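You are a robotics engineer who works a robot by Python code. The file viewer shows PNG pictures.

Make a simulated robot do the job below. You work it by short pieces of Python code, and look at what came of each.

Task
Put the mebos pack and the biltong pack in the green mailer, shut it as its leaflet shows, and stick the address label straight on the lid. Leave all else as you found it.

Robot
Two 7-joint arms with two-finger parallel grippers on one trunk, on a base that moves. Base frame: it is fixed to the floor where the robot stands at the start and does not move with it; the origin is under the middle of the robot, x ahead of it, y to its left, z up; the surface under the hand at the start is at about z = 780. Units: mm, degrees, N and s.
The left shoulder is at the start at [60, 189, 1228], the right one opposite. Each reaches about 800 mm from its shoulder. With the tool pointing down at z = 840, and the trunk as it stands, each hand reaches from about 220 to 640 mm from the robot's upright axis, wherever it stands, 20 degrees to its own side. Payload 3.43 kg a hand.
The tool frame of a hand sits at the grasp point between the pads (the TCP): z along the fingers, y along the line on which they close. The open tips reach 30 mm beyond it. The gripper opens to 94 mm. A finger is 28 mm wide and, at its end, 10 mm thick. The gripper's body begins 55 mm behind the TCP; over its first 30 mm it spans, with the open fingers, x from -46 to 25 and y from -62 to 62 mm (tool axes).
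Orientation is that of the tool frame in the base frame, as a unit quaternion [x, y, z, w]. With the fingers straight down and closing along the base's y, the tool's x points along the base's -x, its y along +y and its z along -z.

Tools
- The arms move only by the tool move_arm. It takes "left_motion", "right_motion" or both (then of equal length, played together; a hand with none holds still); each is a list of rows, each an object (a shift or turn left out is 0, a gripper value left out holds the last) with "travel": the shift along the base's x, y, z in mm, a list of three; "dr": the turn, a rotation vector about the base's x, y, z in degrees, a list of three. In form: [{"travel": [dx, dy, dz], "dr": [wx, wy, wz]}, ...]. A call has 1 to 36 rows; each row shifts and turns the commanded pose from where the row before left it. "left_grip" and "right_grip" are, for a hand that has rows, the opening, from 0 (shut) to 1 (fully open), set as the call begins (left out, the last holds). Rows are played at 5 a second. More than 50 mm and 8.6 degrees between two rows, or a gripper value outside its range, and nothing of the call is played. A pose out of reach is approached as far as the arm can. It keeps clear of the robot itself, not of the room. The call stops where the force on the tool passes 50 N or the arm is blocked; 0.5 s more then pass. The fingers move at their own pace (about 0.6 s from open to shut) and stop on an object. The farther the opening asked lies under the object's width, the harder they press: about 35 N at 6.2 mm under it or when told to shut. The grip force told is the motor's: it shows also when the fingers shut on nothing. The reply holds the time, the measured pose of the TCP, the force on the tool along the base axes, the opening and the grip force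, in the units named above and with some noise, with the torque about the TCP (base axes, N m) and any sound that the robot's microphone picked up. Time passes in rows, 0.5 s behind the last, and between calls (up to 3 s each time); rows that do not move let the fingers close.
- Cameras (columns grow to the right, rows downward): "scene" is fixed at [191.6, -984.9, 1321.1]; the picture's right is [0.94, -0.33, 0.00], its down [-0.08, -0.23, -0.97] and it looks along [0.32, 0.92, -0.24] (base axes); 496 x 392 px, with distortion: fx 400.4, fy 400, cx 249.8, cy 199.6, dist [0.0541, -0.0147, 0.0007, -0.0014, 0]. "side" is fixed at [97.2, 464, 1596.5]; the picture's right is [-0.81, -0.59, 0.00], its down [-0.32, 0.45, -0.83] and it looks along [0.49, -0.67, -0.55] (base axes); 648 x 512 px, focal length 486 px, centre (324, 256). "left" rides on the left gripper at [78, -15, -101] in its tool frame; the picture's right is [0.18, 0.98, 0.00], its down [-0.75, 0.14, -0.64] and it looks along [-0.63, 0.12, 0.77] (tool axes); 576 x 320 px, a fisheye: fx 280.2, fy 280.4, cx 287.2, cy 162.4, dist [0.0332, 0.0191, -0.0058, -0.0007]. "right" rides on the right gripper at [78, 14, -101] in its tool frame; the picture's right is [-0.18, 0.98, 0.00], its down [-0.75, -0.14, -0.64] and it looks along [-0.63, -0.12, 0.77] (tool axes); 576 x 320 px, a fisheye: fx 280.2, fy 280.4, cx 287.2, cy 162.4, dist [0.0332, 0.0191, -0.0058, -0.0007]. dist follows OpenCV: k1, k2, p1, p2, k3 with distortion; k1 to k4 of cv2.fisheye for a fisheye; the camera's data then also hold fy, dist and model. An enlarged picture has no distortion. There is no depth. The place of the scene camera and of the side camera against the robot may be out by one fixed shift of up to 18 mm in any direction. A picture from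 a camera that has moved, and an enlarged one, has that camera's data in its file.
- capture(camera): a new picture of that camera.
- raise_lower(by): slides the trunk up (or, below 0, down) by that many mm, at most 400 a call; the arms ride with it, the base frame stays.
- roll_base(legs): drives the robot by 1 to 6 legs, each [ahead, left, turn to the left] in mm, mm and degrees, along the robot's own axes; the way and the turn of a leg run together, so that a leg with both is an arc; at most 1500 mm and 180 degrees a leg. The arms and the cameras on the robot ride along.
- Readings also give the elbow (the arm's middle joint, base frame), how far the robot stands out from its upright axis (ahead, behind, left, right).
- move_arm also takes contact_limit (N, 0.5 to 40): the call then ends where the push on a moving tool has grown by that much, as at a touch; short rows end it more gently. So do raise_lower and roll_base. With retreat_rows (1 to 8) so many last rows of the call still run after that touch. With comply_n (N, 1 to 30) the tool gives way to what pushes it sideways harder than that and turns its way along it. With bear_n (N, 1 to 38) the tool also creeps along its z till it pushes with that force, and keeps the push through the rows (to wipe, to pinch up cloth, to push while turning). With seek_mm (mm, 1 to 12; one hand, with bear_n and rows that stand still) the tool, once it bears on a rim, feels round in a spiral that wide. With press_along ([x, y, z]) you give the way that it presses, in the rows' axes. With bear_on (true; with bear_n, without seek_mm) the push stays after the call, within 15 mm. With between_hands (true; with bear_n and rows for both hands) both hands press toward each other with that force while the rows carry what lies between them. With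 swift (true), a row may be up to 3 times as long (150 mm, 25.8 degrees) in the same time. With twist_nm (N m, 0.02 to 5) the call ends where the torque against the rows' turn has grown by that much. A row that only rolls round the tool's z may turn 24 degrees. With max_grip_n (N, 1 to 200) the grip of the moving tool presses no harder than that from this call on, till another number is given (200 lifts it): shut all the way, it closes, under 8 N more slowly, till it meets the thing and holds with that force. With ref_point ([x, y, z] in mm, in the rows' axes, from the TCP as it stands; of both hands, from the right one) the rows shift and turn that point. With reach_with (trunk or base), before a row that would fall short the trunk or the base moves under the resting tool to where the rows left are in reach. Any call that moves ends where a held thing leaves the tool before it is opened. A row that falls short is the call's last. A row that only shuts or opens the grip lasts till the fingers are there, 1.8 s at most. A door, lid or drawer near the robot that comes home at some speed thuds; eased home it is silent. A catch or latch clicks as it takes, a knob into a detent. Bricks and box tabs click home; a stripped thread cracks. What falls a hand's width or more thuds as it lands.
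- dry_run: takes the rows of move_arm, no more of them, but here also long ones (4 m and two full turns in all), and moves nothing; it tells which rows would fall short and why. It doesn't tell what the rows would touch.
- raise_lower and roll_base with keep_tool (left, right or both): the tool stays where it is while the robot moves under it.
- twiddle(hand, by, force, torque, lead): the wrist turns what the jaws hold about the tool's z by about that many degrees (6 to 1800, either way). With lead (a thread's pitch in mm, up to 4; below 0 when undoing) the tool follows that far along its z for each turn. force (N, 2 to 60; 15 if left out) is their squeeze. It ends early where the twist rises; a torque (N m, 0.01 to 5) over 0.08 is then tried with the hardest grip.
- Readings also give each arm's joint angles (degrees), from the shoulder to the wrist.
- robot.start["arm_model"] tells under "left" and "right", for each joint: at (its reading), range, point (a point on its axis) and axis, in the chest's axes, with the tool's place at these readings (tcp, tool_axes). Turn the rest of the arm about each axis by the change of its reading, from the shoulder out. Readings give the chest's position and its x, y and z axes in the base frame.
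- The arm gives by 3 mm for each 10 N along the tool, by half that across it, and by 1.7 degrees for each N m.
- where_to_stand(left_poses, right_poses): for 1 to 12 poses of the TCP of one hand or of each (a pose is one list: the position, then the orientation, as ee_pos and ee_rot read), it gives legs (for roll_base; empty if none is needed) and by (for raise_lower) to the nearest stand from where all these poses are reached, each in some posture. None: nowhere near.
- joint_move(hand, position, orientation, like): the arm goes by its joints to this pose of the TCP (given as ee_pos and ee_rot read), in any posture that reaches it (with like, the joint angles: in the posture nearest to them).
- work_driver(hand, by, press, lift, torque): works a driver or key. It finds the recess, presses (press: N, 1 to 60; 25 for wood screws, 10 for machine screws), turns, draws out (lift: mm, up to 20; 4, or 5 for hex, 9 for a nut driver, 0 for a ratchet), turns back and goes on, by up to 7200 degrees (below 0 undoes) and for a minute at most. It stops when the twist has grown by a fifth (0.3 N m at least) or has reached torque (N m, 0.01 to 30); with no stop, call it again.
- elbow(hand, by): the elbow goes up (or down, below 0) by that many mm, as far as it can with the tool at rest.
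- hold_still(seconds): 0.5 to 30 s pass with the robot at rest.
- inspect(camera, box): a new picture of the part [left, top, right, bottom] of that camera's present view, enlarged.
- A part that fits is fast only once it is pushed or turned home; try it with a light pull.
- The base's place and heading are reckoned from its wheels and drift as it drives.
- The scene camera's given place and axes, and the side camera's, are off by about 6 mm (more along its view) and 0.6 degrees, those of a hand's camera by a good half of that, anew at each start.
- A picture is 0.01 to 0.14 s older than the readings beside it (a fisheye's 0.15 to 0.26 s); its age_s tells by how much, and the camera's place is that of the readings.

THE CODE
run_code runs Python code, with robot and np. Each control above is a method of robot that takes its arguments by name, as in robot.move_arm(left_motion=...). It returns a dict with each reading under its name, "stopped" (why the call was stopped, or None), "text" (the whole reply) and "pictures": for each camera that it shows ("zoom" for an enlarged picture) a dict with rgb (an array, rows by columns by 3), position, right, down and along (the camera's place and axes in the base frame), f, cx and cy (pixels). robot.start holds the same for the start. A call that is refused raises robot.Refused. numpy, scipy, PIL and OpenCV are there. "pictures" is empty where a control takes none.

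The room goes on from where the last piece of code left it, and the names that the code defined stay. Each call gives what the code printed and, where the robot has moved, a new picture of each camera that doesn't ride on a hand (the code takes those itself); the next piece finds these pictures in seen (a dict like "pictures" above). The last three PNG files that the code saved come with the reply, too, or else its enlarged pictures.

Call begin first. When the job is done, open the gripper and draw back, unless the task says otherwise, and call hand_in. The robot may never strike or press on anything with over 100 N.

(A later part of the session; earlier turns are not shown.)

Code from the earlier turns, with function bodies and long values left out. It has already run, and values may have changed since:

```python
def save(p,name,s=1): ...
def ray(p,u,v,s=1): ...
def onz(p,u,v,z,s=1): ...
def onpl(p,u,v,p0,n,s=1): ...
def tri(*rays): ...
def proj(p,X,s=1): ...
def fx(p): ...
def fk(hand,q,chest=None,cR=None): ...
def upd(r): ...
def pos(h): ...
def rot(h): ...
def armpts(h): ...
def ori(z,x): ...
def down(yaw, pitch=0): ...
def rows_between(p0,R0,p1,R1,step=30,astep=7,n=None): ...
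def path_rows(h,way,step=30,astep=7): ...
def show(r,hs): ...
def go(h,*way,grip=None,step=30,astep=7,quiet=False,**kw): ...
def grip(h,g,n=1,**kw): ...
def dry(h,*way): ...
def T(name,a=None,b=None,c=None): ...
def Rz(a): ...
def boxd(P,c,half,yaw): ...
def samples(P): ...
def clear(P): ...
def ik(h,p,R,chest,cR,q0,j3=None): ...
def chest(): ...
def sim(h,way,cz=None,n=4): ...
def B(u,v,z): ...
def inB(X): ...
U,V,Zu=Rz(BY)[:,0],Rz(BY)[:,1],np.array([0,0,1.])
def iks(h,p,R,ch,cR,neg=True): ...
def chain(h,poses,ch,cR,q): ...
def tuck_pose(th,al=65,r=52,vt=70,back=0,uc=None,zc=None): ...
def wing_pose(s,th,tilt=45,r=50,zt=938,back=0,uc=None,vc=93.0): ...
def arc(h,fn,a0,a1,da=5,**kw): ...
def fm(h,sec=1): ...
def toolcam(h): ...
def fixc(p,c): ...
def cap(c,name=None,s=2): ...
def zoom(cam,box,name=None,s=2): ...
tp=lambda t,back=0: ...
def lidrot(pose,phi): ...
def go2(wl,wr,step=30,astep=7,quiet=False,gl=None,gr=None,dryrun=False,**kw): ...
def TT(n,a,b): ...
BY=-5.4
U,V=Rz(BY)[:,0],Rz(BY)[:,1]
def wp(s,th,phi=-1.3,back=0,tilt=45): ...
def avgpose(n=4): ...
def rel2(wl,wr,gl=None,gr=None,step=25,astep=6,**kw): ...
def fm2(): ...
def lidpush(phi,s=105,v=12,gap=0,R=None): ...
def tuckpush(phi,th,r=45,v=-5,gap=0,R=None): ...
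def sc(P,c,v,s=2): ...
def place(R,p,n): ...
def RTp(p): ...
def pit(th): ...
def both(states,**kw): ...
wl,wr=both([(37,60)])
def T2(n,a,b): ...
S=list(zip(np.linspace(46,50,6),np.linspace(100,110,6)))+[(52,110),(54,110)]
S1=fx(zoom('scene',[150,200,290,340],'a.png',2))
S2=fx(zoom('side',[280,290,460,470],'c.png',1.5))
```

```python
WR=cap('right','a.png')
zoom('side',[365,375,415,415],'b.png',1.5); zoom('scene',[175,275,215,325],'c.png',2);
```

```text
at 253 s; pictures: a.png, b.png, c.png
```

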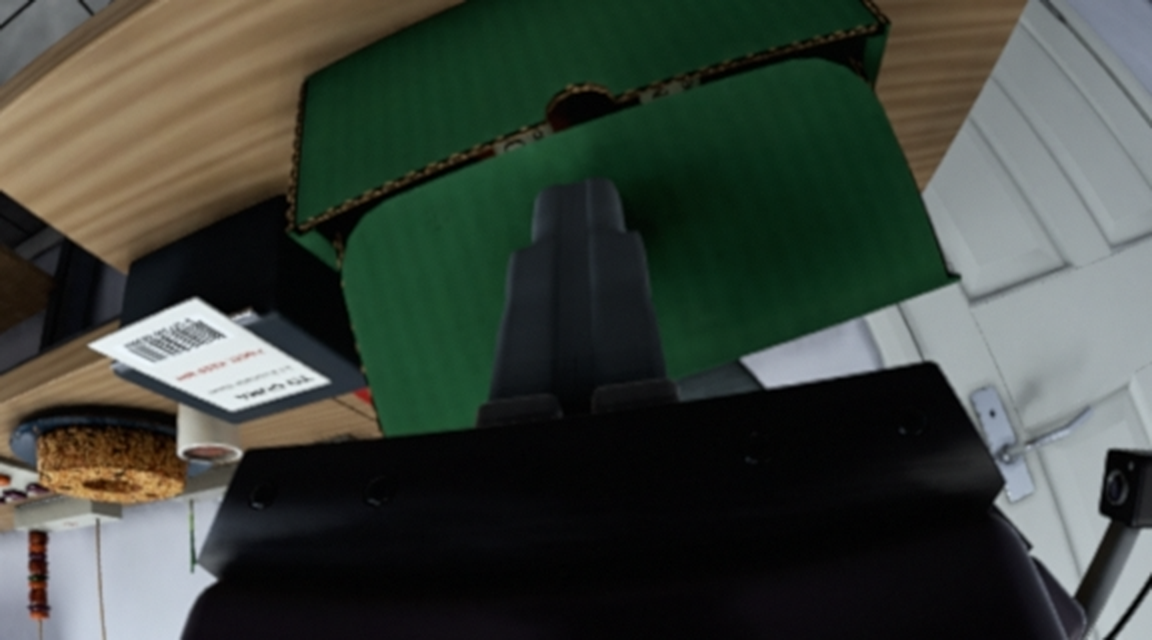

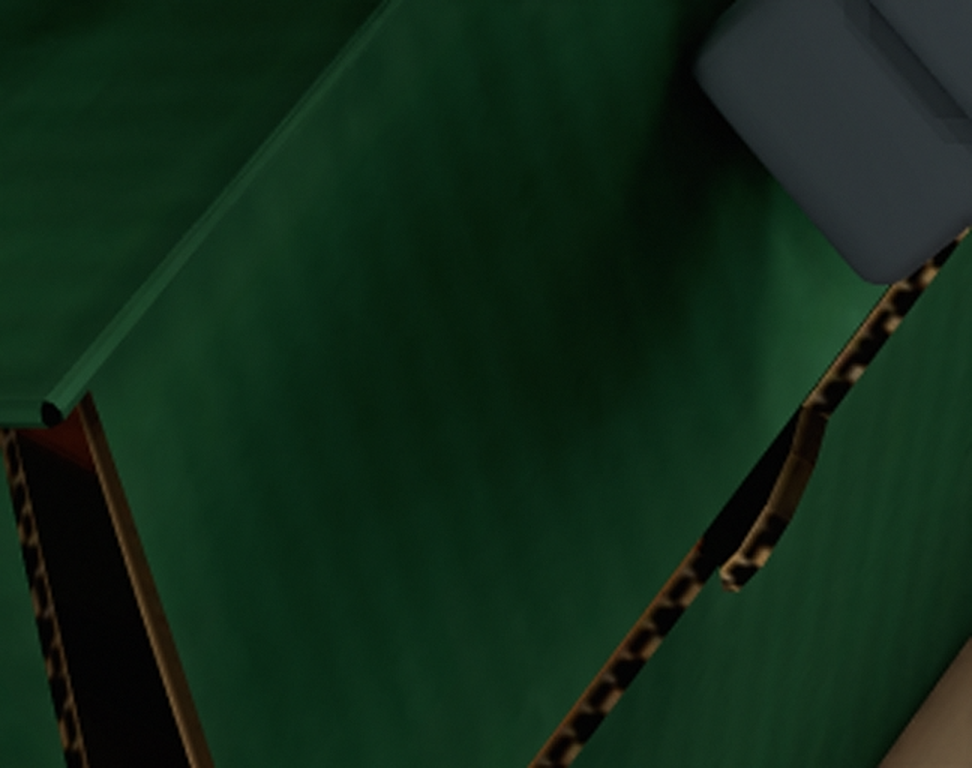

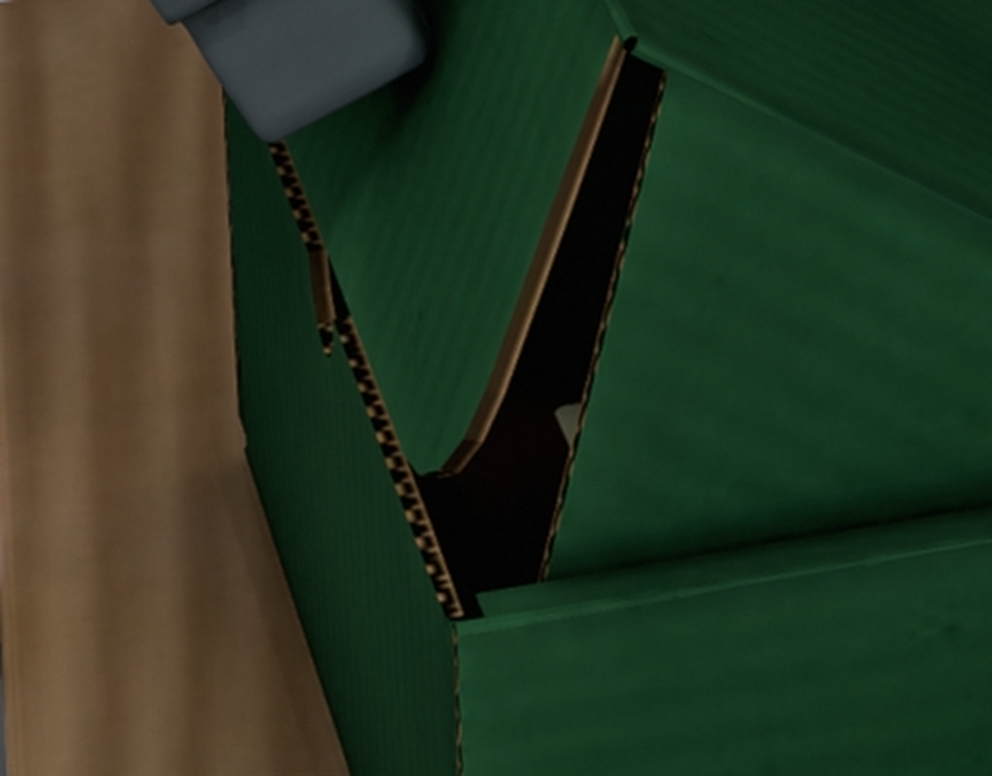

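```python
def shift(pose,du=0,dv=0,dz=0): return pose[0]+du*U+dv*V+dz*Zu,pose[1]
wl,wr=both([(54,110)]*5)
wr=[shift(p,du=i*1.1,dz=-0.2*i) for i,p in enumerate(wr)]
rel2(wl,wr); fm2()
WR=cap('right','a.png')
zoom('side',[365,375,415,415],'b.png',1.5); zoom('scene',[175,275,215,325],'c.png',2);
```

```text
left [ 61.1  24.7 960.1] F [3.1 1.  0. ] M [0.05, -0.09, 0.01] w 0.1
   right [ -3.9 -11.1 928.1] F [-3.5 -0.5  0.6] M [0.01, 0.02, -0.02] w 0.1
at 255 s; pictures: scene, side, a.png, b.png, c.png
```

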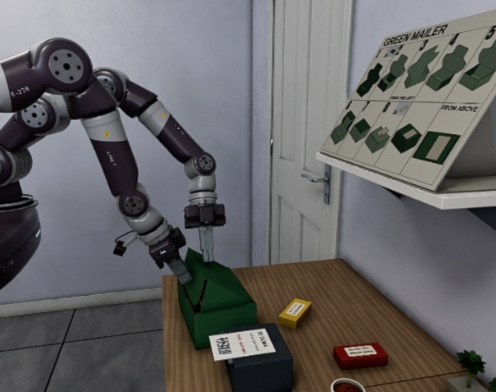

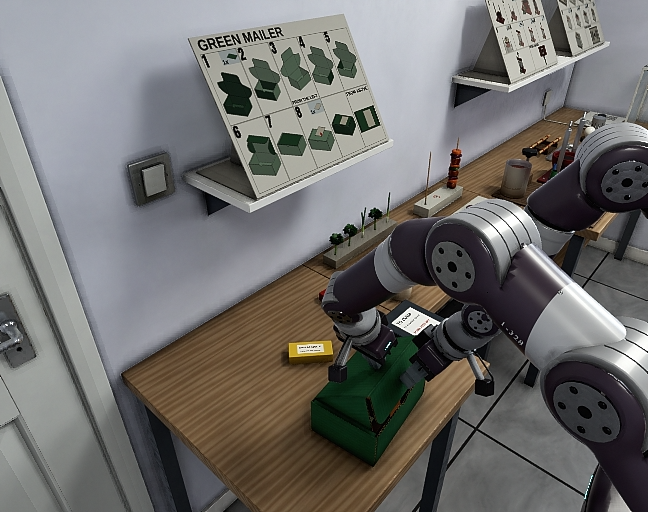

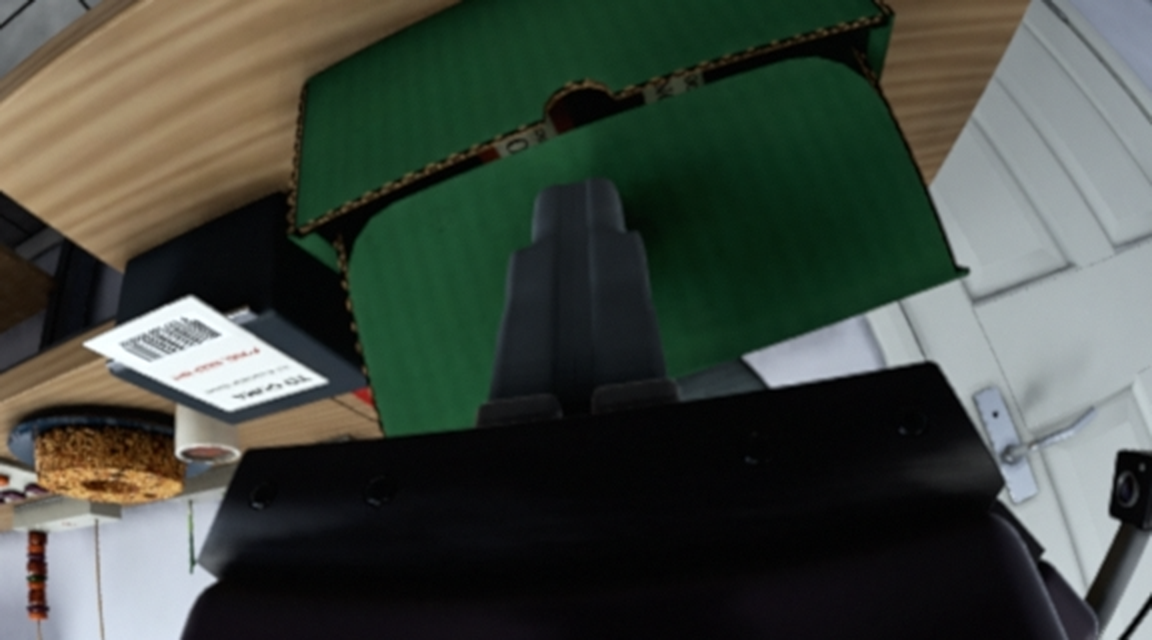

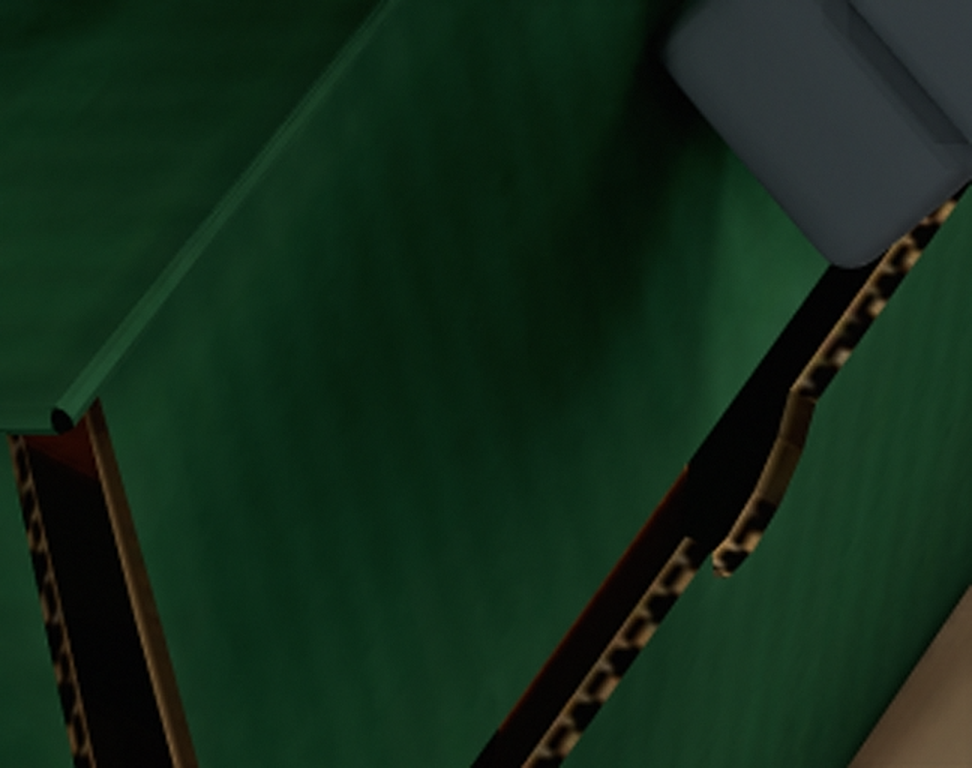

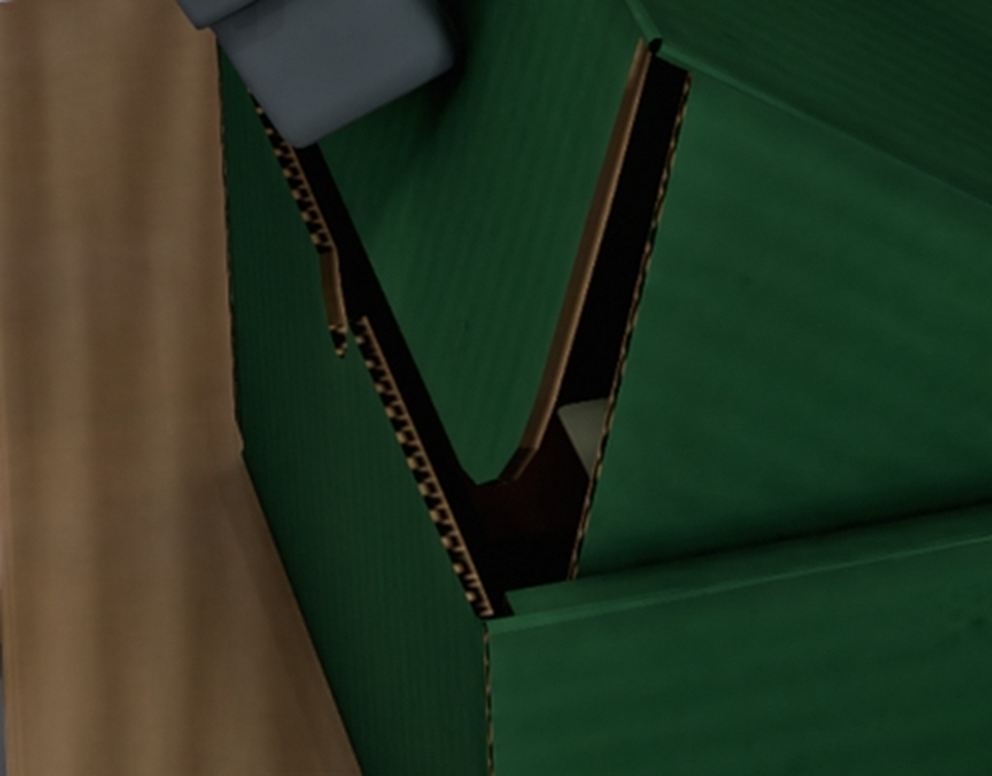

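```python
S=[(a,110) for a in np.linspace(54,63.5,7)]
rel2(*both(S)); fm2()
zoom('side',[365,375,415,415],'b.png',1.2)
p=pos('right'); go('right',(p-12*U+4*Zu,rot('right')),step=4,quiet=True); fm2()
S1=fx(zoom('scene',[150,220,290,360],'a.png',2)); S2=fx(zoom('side',[280,290,460,470],'c.png',1.5))
```

```text
left [ 50.6  25.1 946. ] F [ 1.2 -0.9  0.9] M [0.01, -0.02, 0.01] w 0.2
   right [-10.4 -10.9 906.5] F [-2.5  0.5 -1. ] M [-0.01, 0.04, 0.0] w 0.1
   left [ 50.6  25.1 946. ] F [ 1.2 -0.5  1.3] M [-0.02, -0.03, 0.0] w 0.5
   right [-21.3 -11.6 908.9] F [-0.7  0.5  0.6] M [0.0, 0.0, 0.02] w 0.1
at 260 s; pictures: scene, side, b.png, a.png, c.png
```

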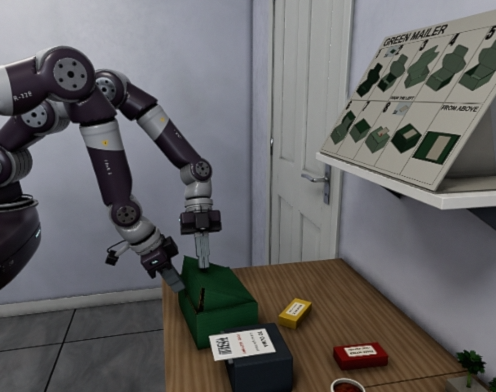

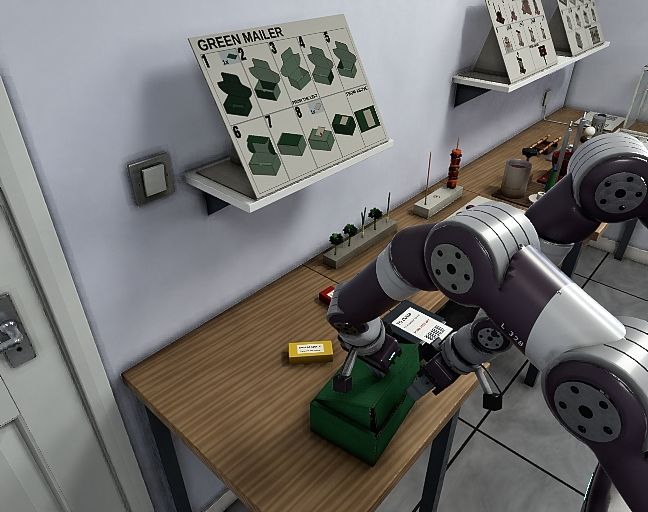

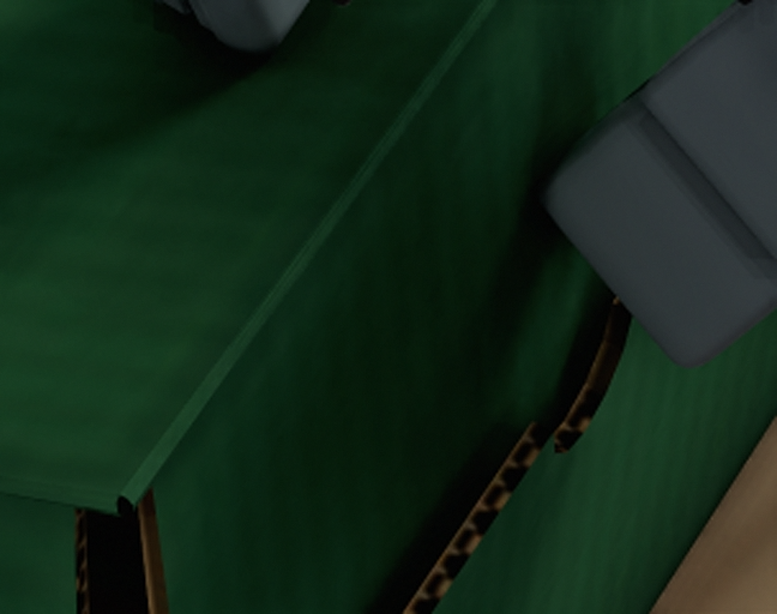

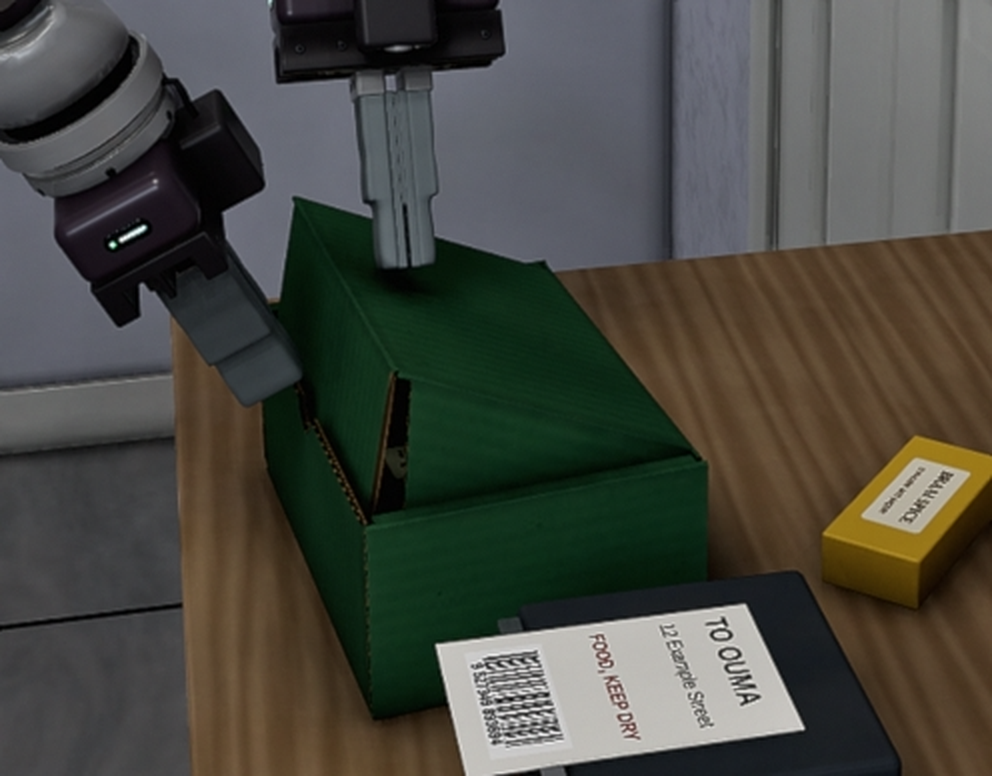

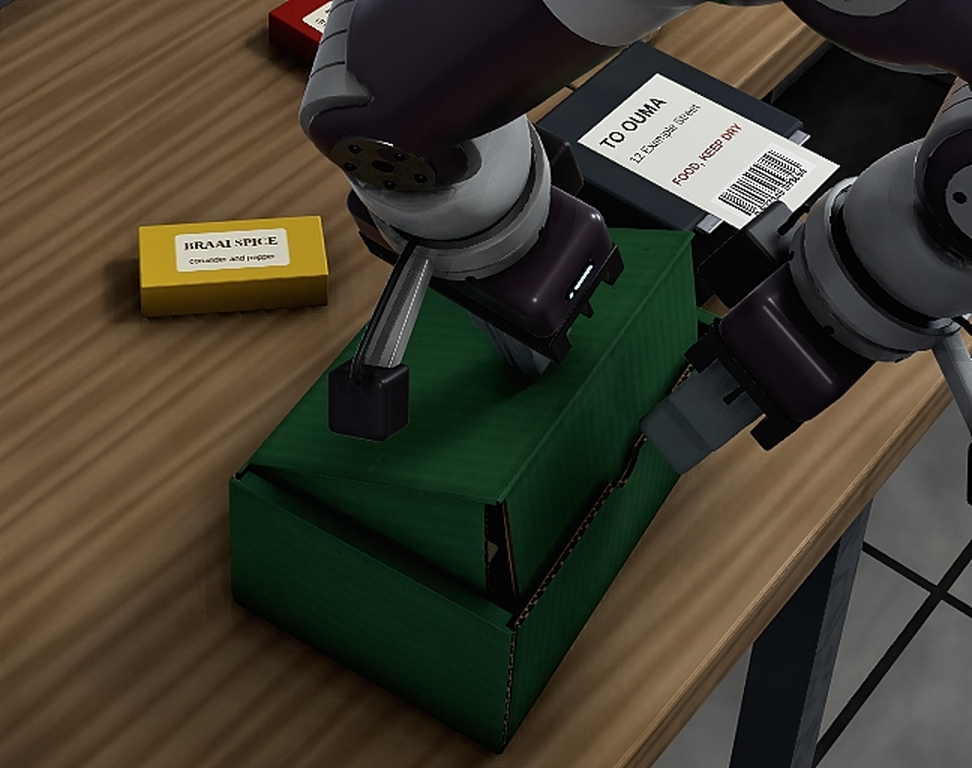

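```python
go('right',(B(-60,-60,930),RTp(30)),(B(-70,-190,990),down(BY,30)),quiet=True)
r=go('left',*[lidpush(a) for a in np.linspace(66,86,9)],step=8,contact_limit=12); fm2()
r=go('left',*[lidpush(a) for a in (87.5,89,90)],step=3,contact_limit=8); fm2()
print(r['text'][-300:])
S1=fx(zoom('scene',[150,220,290,360],'a.png',2)); S2=fx(zoom('side',[280,290,460,470],'c.png',1.5))
```

```text
left pos [357.4 -98.  904.8] z [-0.04, -0.42, -0.91] x [0.09, 0.9, -0.42] F [0.1, -0.5, 1.8] w 0.6 gf 0.2 q [-10.6, 46.7, 16.8, 85.7, -133.6, -34.7, 61.7]
  stopped: None | left joints allow a turn about the tool's z of: [240.0, -110.0] / stops so far: 1 | chest z 1159.3
   left [ 34.9  24.1 904.8] F [ 0.5 -1.   1.1] M [-0.02, -0.0, -0.02] w 0.6
   right [ -69.9 -190.5  989.6] F [ 0.9  0.1 -0.1] M [0.02, 0.03, 0.03] w 0.1
left pos [357.5 -95.6 898.3] z [-0.04, -0.42, -0.91] x [0.09, 0.9, -0.42] F [-0.2, -0.9, 1.8] w 0.7 gf 0.1 q [-10.5, 47.4, 17.2, 85.3, -132.9, -34.1, 60.7]
  stopped: None | left joints allow a turn about the tool's z of: [240.0, -110.0] / stops so far: 1 | chest z 1159.3
   left [ 34.9  26.4 898.2] F [ 0.2 -1.2  1.7] M [-0.03, -0.01, 0.01] w 0.7
   right [ -69.9 -190.4  989.6] F [ 0.8 -0.7 -0.2] M [-0.0, 0.05, 0.02] w 0.1
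ool's z of: [240.0, -110.0]
trunk travel left (down, up): [-729.0, 261.0]
robot x, y, heading: [-140.9, -61.2, -6.3]
stands out: [549.0, 252.0, 265.0, 257.0]
chest position: [-135.7, -64.3, 1159.3]
chest axes: [[0.9939, -0.11, -0.0016], [0.11, 0.9939, 0.0003], [0.0016, -0.0005, 1.0]]
stops so far: 1
at 267 s; pictures: scene, side, a.png, c.png
```

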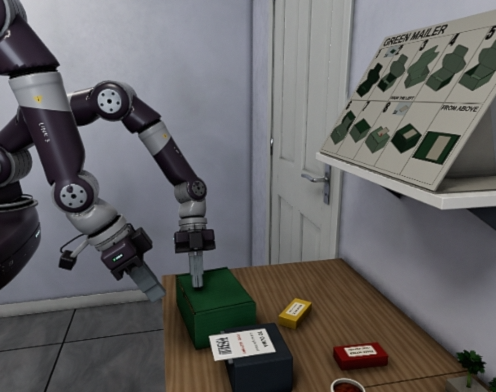

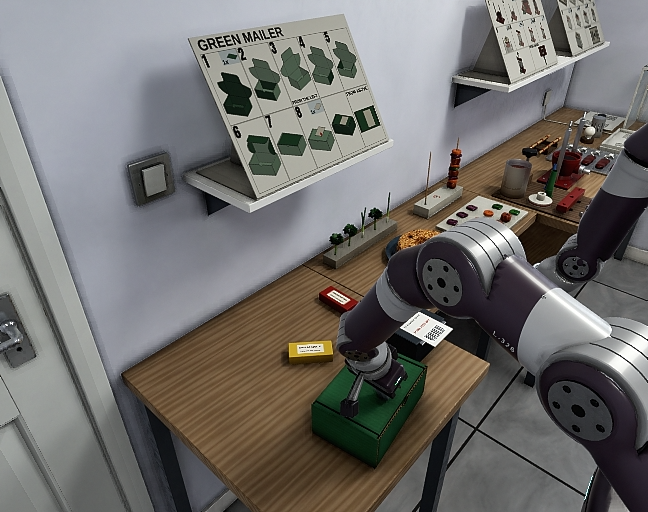

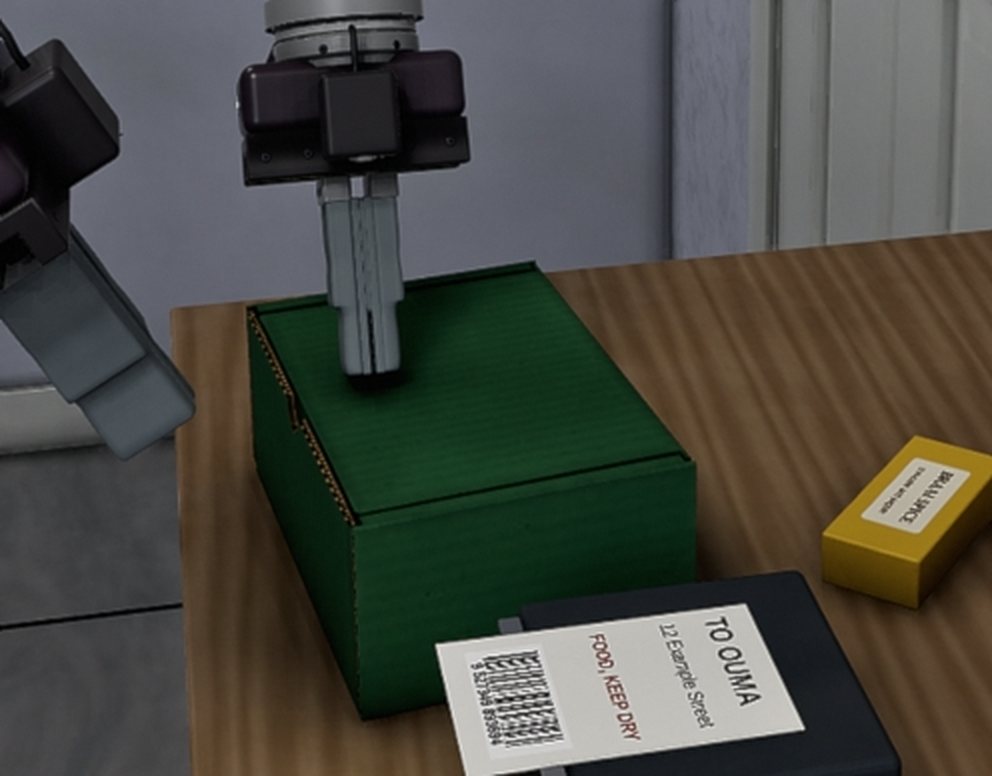

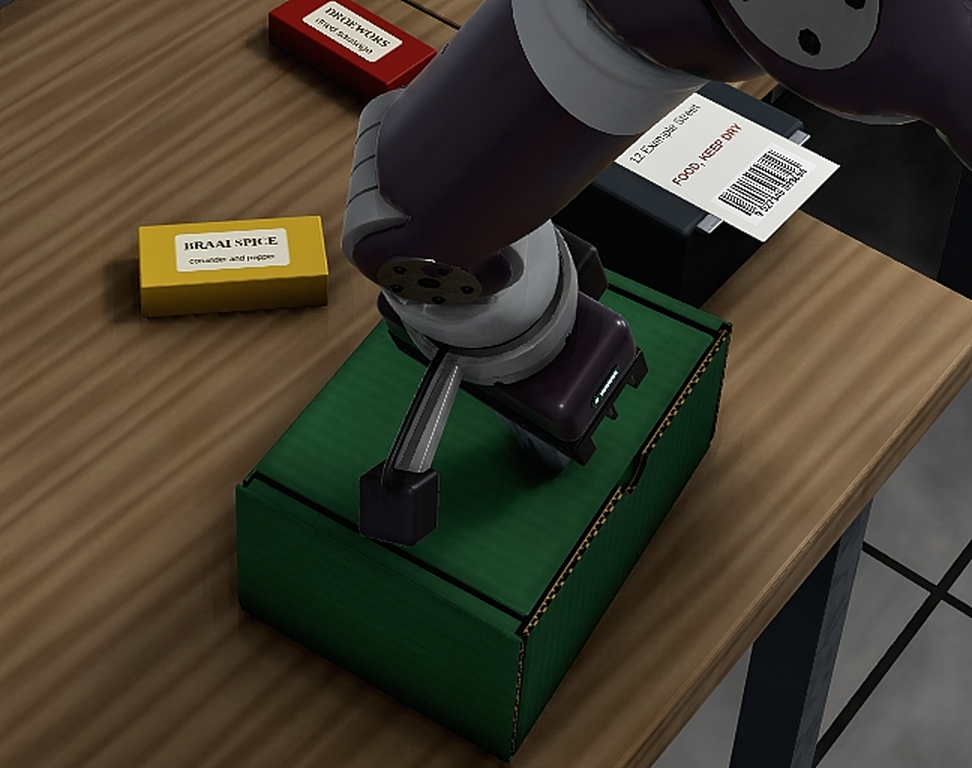

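```python
r=upd(robot.move_arm(left_motion=[{'travel':[0,0,-0.7]}]*4,contact_limit=5)); show(r,['left']); fm2()
upd(robot.hold_still(seconds=5)); fm2()
zoom('scene',[165,260,265,350],'b.png',2)
r=upd(robot.move_arm(left_motion=[{'travel':[0,0,2]}]*8+[{'travel':[0,0,15]}]*3)); show(r,['left'])
upd(robot.hold_still(seconds=5))
S1=fx(zoom('scene',[165,260,265,350],'a.png',2)); S2=fx(zoom('side',[290,320,450,470],'c.png',1.5))
```

```text
left pos [357.4 -97.3 896.5] z [-0.04, -0.42, -0.91] x [0.09, 0.9, -0.42] F [1.0, -0.2, 2.3] w 0.7 gf 0.1 q [-10.5, 47.6, 17.3, 85.1, -132.7, -34.0, 60.5]
  stopped: None | left joints allow a turn about the tool's z of: [240.0, -110.0] / stops so far: 1 | chest z 1159.3
   left [ 34.9  24.7 896.3] F [-0.4  0.4  1.8] M [0.01, -0.03, 0.04] w 0.7
   right [ -69.9 -190.4  989.6] F [ 0.1 -0.6 -0.4] M [-0.05, 0.03, 0.01] w 0.1
   left [ 34.9  24.7 896.2] F [-0.1  0.7  1.8] M [-0.01, -0.04, 0.0] w 0.7
   right [ -69.9 -190.4  989.6] F [0.3 0.  0.4] M [-0.02, 0.01, 0.0] w 0.1
left pos [358.2 -97.6 955.9] z [-0.04, -0.42, -0.91] x [0.09, 0.9, -0.42] F [-0.3, 0.6, -0.4] w 0.7 gf 0.0 q [-10.6, 41.0, 13.9, 88.9, -138.7, -38.5, 68.0]
  stopped: None | left joints allow a turn about the tool's z of: [250.0, -100.0] / stops so far: 1 | chest z 1159.3
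at 283 s; pictures: scene, side, b.png, a.png, c.png
```

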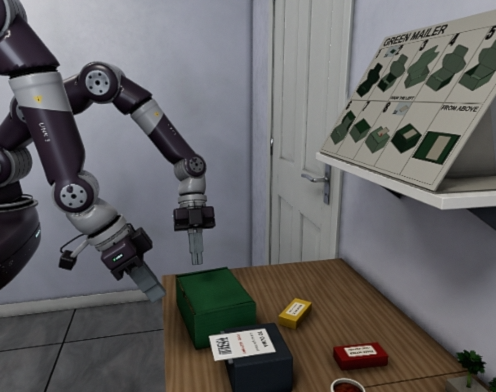

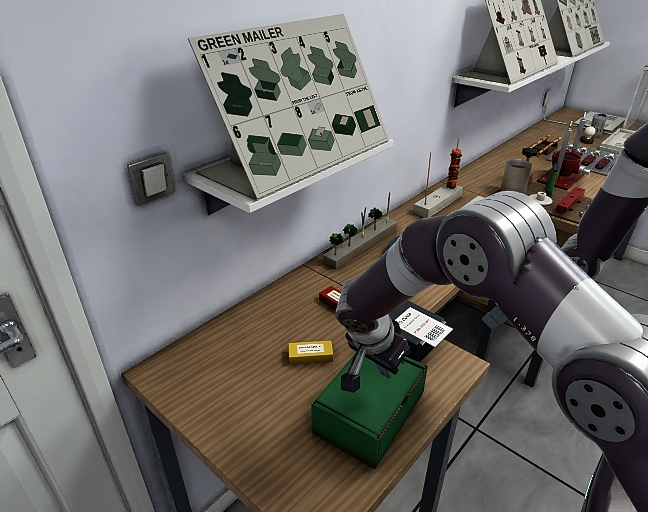

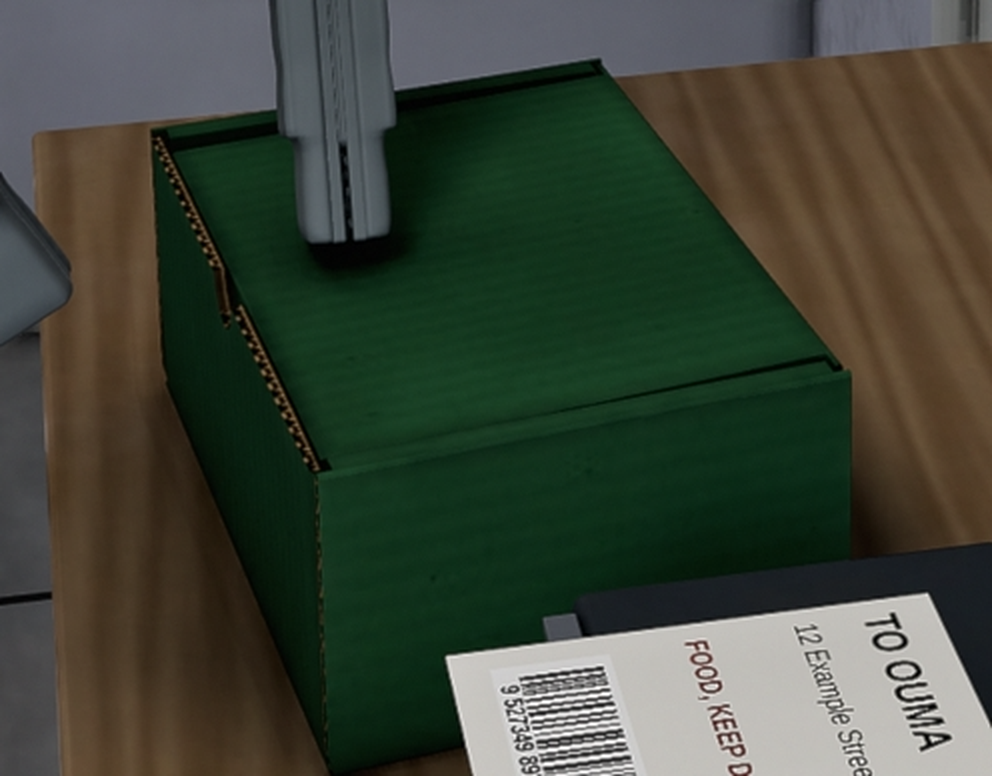

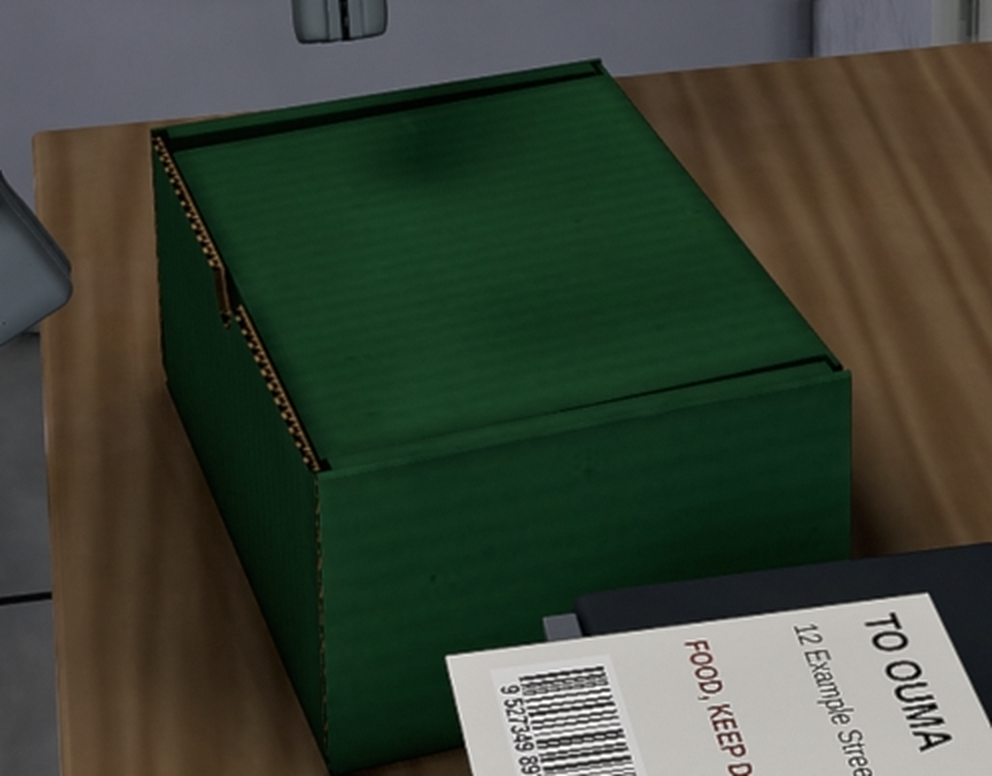

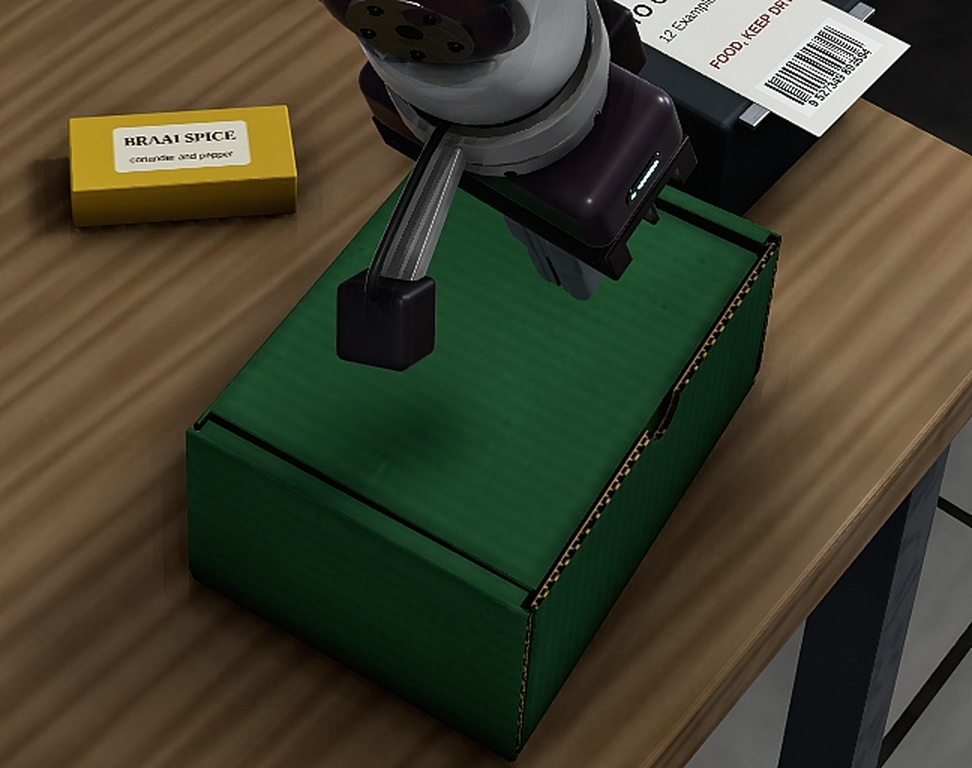

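```python
go('right',(B(-80,-330,1000),down(BY,30)),quiet=True,grip=1)
go('left',(B(30,60,1020),down(BY-45,25)),(B(20,0,1000),down(BY,12)),grip=1)
upd(robot.hold_still(seconds=1))
V1=cap('left','a.png',2)
go('left',(B(0,-200,940),down(BY,12)))
upd(robot.hold_still(seconds=1))
V2=zoom('left',[190,0,390,200],'b.png',2)
zoom('side',[375,295,465,365],'c.png',1.5);
```

```text
left pos [ 349.2  -85.5 1011.7] z [0.28, -0.21, -0.94] x [-0.8, 0.49, -0.34] F [0.1, 0.2, 0.7] w 94.1 gf 0.0 q [-18.2, 31.9, 1.5, 111.7, -164.0, -15.5, 158.1]
  stopped: None | left hand out of reach, approached as far as the arm can: row 11 (row 11: joint 5 at its end (1 is at the shoulder); short by 8.0 mm and 6.0 degrees) / left joints allow a turn about the tool's z of: [330.0, -10.0] / stops so far: 1 | chest z 1157.9
left pos [ 348.   -89.  1008.8] z [0.28, -0.21, -0.94] x [-0.81, 0.47, -0.34] F [-0.6, 0.3, 0.0] w 94.1 gf 0.2 q [-18.7, 32.4, 1.5, 111.5, -164.2, -15.2, 159.7]
  stopped: None | left hand out of reach, approached as far as the arm can: row 1 (row 1: joint 5 at its end (1 is at the shoulder); short by 22.0 mm and 3.0 degrees) / left joints allow a turn about the tool's z of: [330.0, -10.0] / stops so far: 1 | chest z 1157.9
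at 290 s; pictures: scene, side, a.png, b.png, c.png
```

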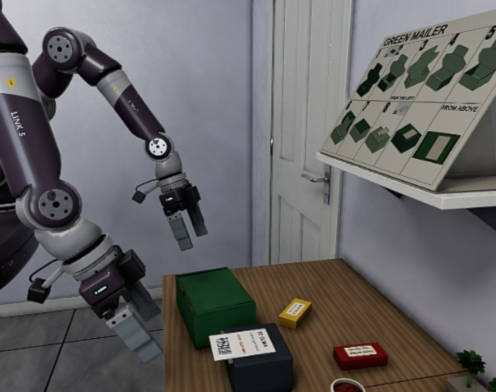

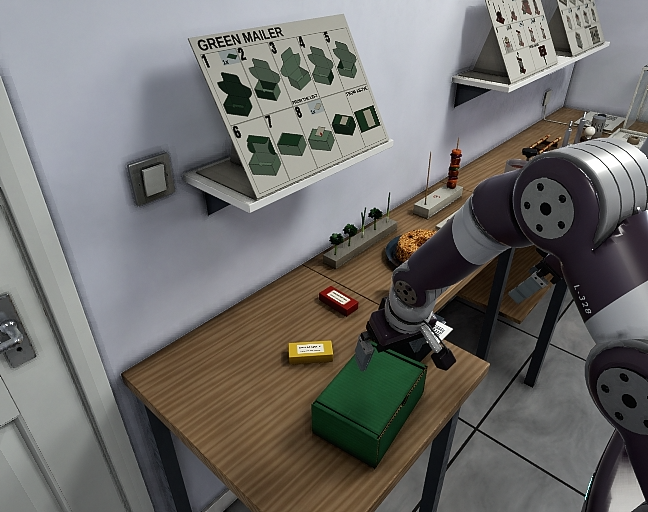

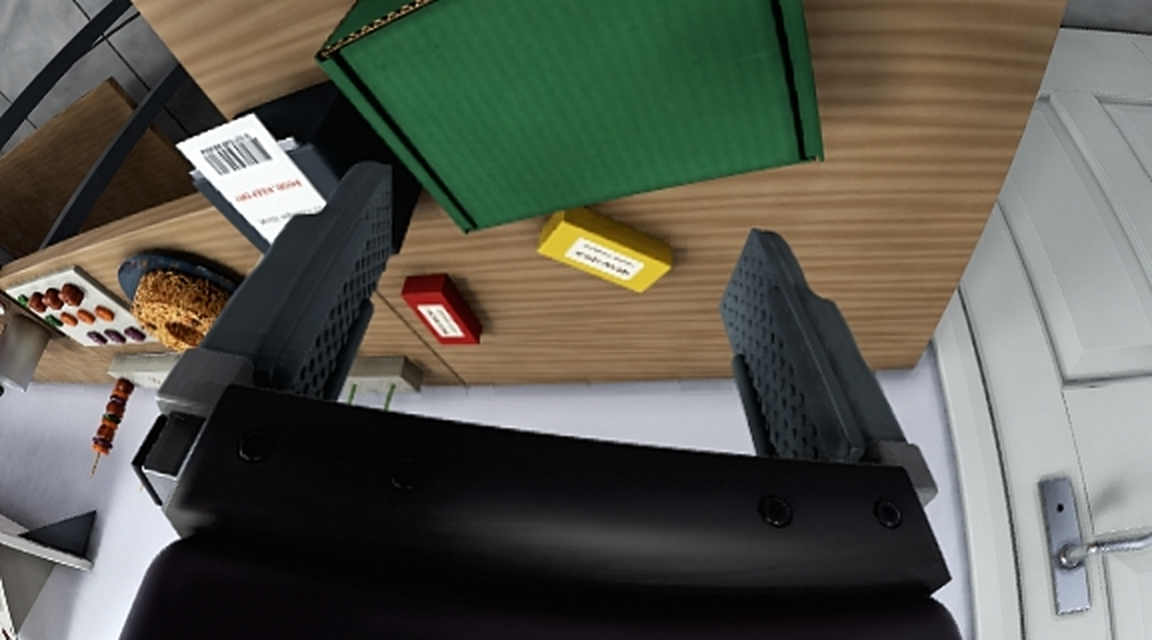

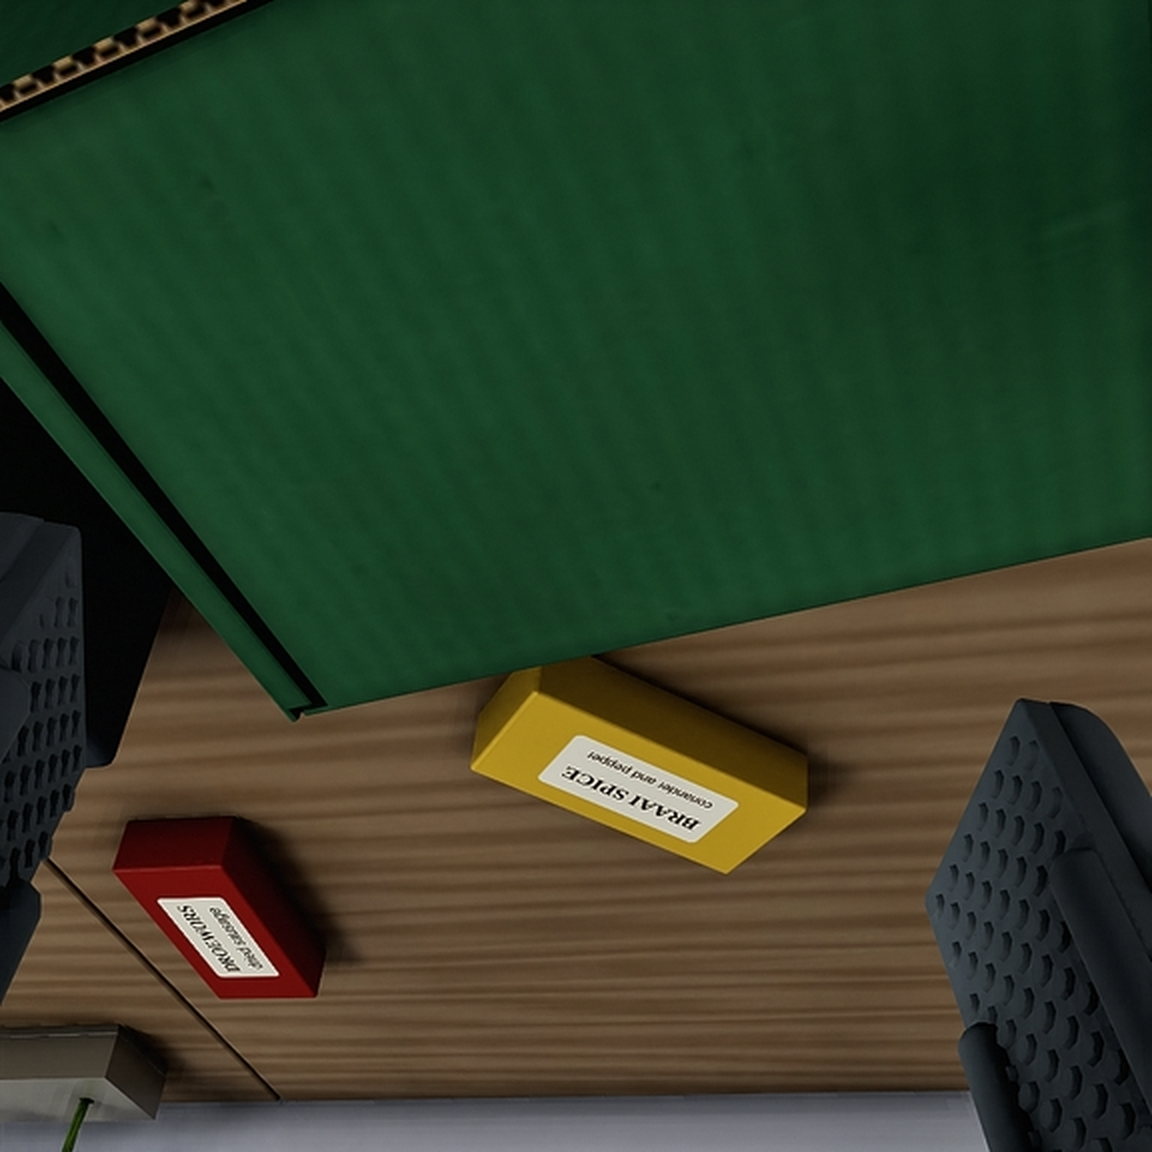

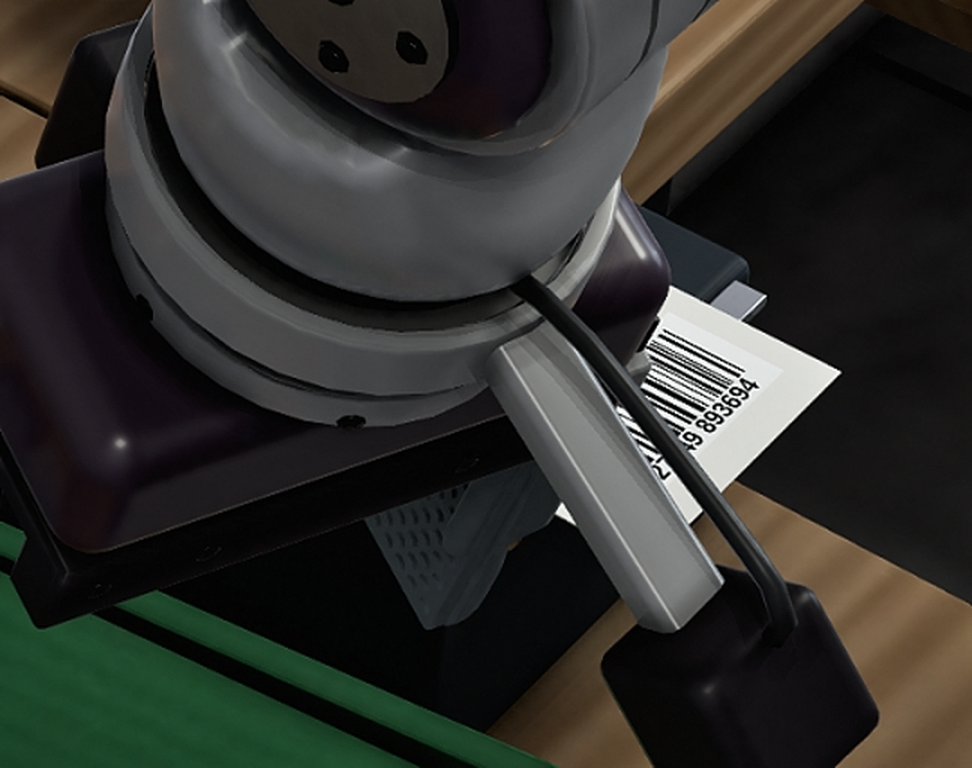

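```python
def jm(h,p,R,like):
    r=upd(robot.joint_move(hand=h,position=list(map(float,p)),orientation=list(map(float,R.as_quat())),like=list(map(float,like)))); show(r,[h]); return r
jm('left',B(20,10,1030),down(BY,-8),[-20,30,20,100,0,35,20])
go('left',(B(35,0,1000),down(BY,-10)),quiet=True)
upd(robot.hold_still(seconds=1))
V1=cap('left','a.png',2)
go('left',(B(50,-200,930),down(BY,-10)))
upd(robot.hold_still(seconds=1))
V2=zoom('left',[190,0,390,200],'b.png',2)
```

```text
Traceback (most recent call last):
  File "code75", line 4, in <module>
    jm('left',B(20,10,1030),down(BY,-8),[-20,30,20,100,0,35,20])
    ~~^^^^^^^^^^^^^^^^^^^^^^^^^^^^^^^^^^^^^^^^^^^^^^^^^^^^^^^^^^
  File "code75", line 3, in jm
    r=upd(robot.joint_move(hand=h,position=list(map(float,p)),orientation=list(map(float,R.as_quat())),like=list(map(float,like)))); show(r,[h]); return r
          ~~~~~~~~~~~~~~~~^^^^^^^^^^^^^^^^^^^^^^^^^^^^^^^^^^^^^^^^^^^^^^^^^^^^^^^^^^^^^^^^^^^^^^^^^^^^^^^^^^^^^^^^^^^^^^^^^^^^^^^^
Refused: it found no way there; nothing moved
at 290 s; pictures: scene, side
```

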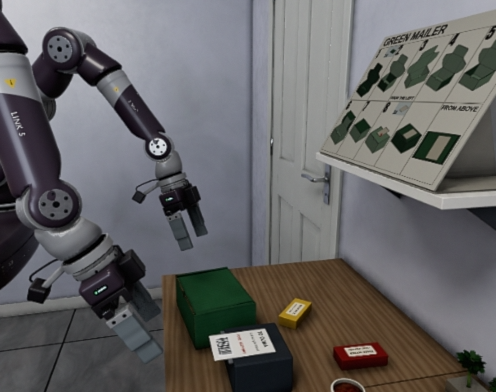

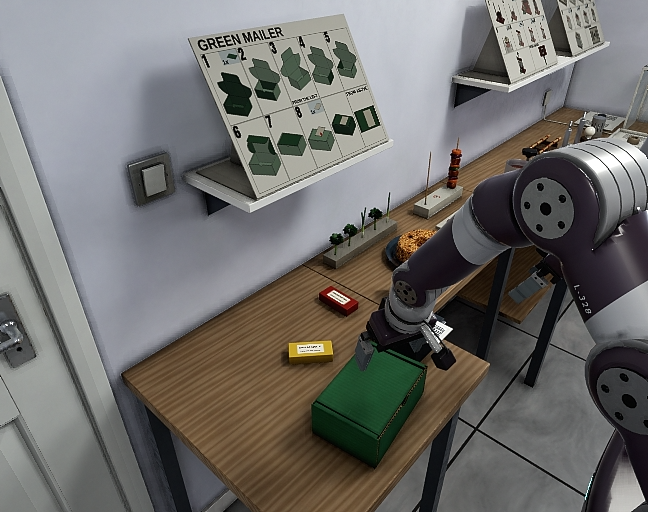

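```python
ch,cR=chest()
for p,R in [(B(20,10,1030),down(BY,-8)),(B(-10,40,1010),down(BY,8))]:
    q,e=ik('left',p,R,ch,cR,np.array([-20,30,20,100,0,35,20.]),12); print(q,e)
try:
    jm('left',p,R,q)
except robot.Refused as e: print('refused',e)
```

```text
[-21.9  47.1 -12.3  95.    3.8  53.   20.6] 15.117965678575162
[-22.7  26.8  12.  102.4  -6.1  31.6  28.6] 1.645415935307484e-11
left pos [ 314.2  -78.9 1009.4] z [0.14, -0.01, -0.99] x [-0.99, 0.09, -0.14] F [0.4, 0.2, 0.8] w 94.1 gf 0.2 q [-22.9, 36.2, -7.8, 113.7, -6.4, 30.8, 29.2]
  stopped: None | stops so far: 1 | chest z 1152.6
at 294 s; pictures: scene, side
```

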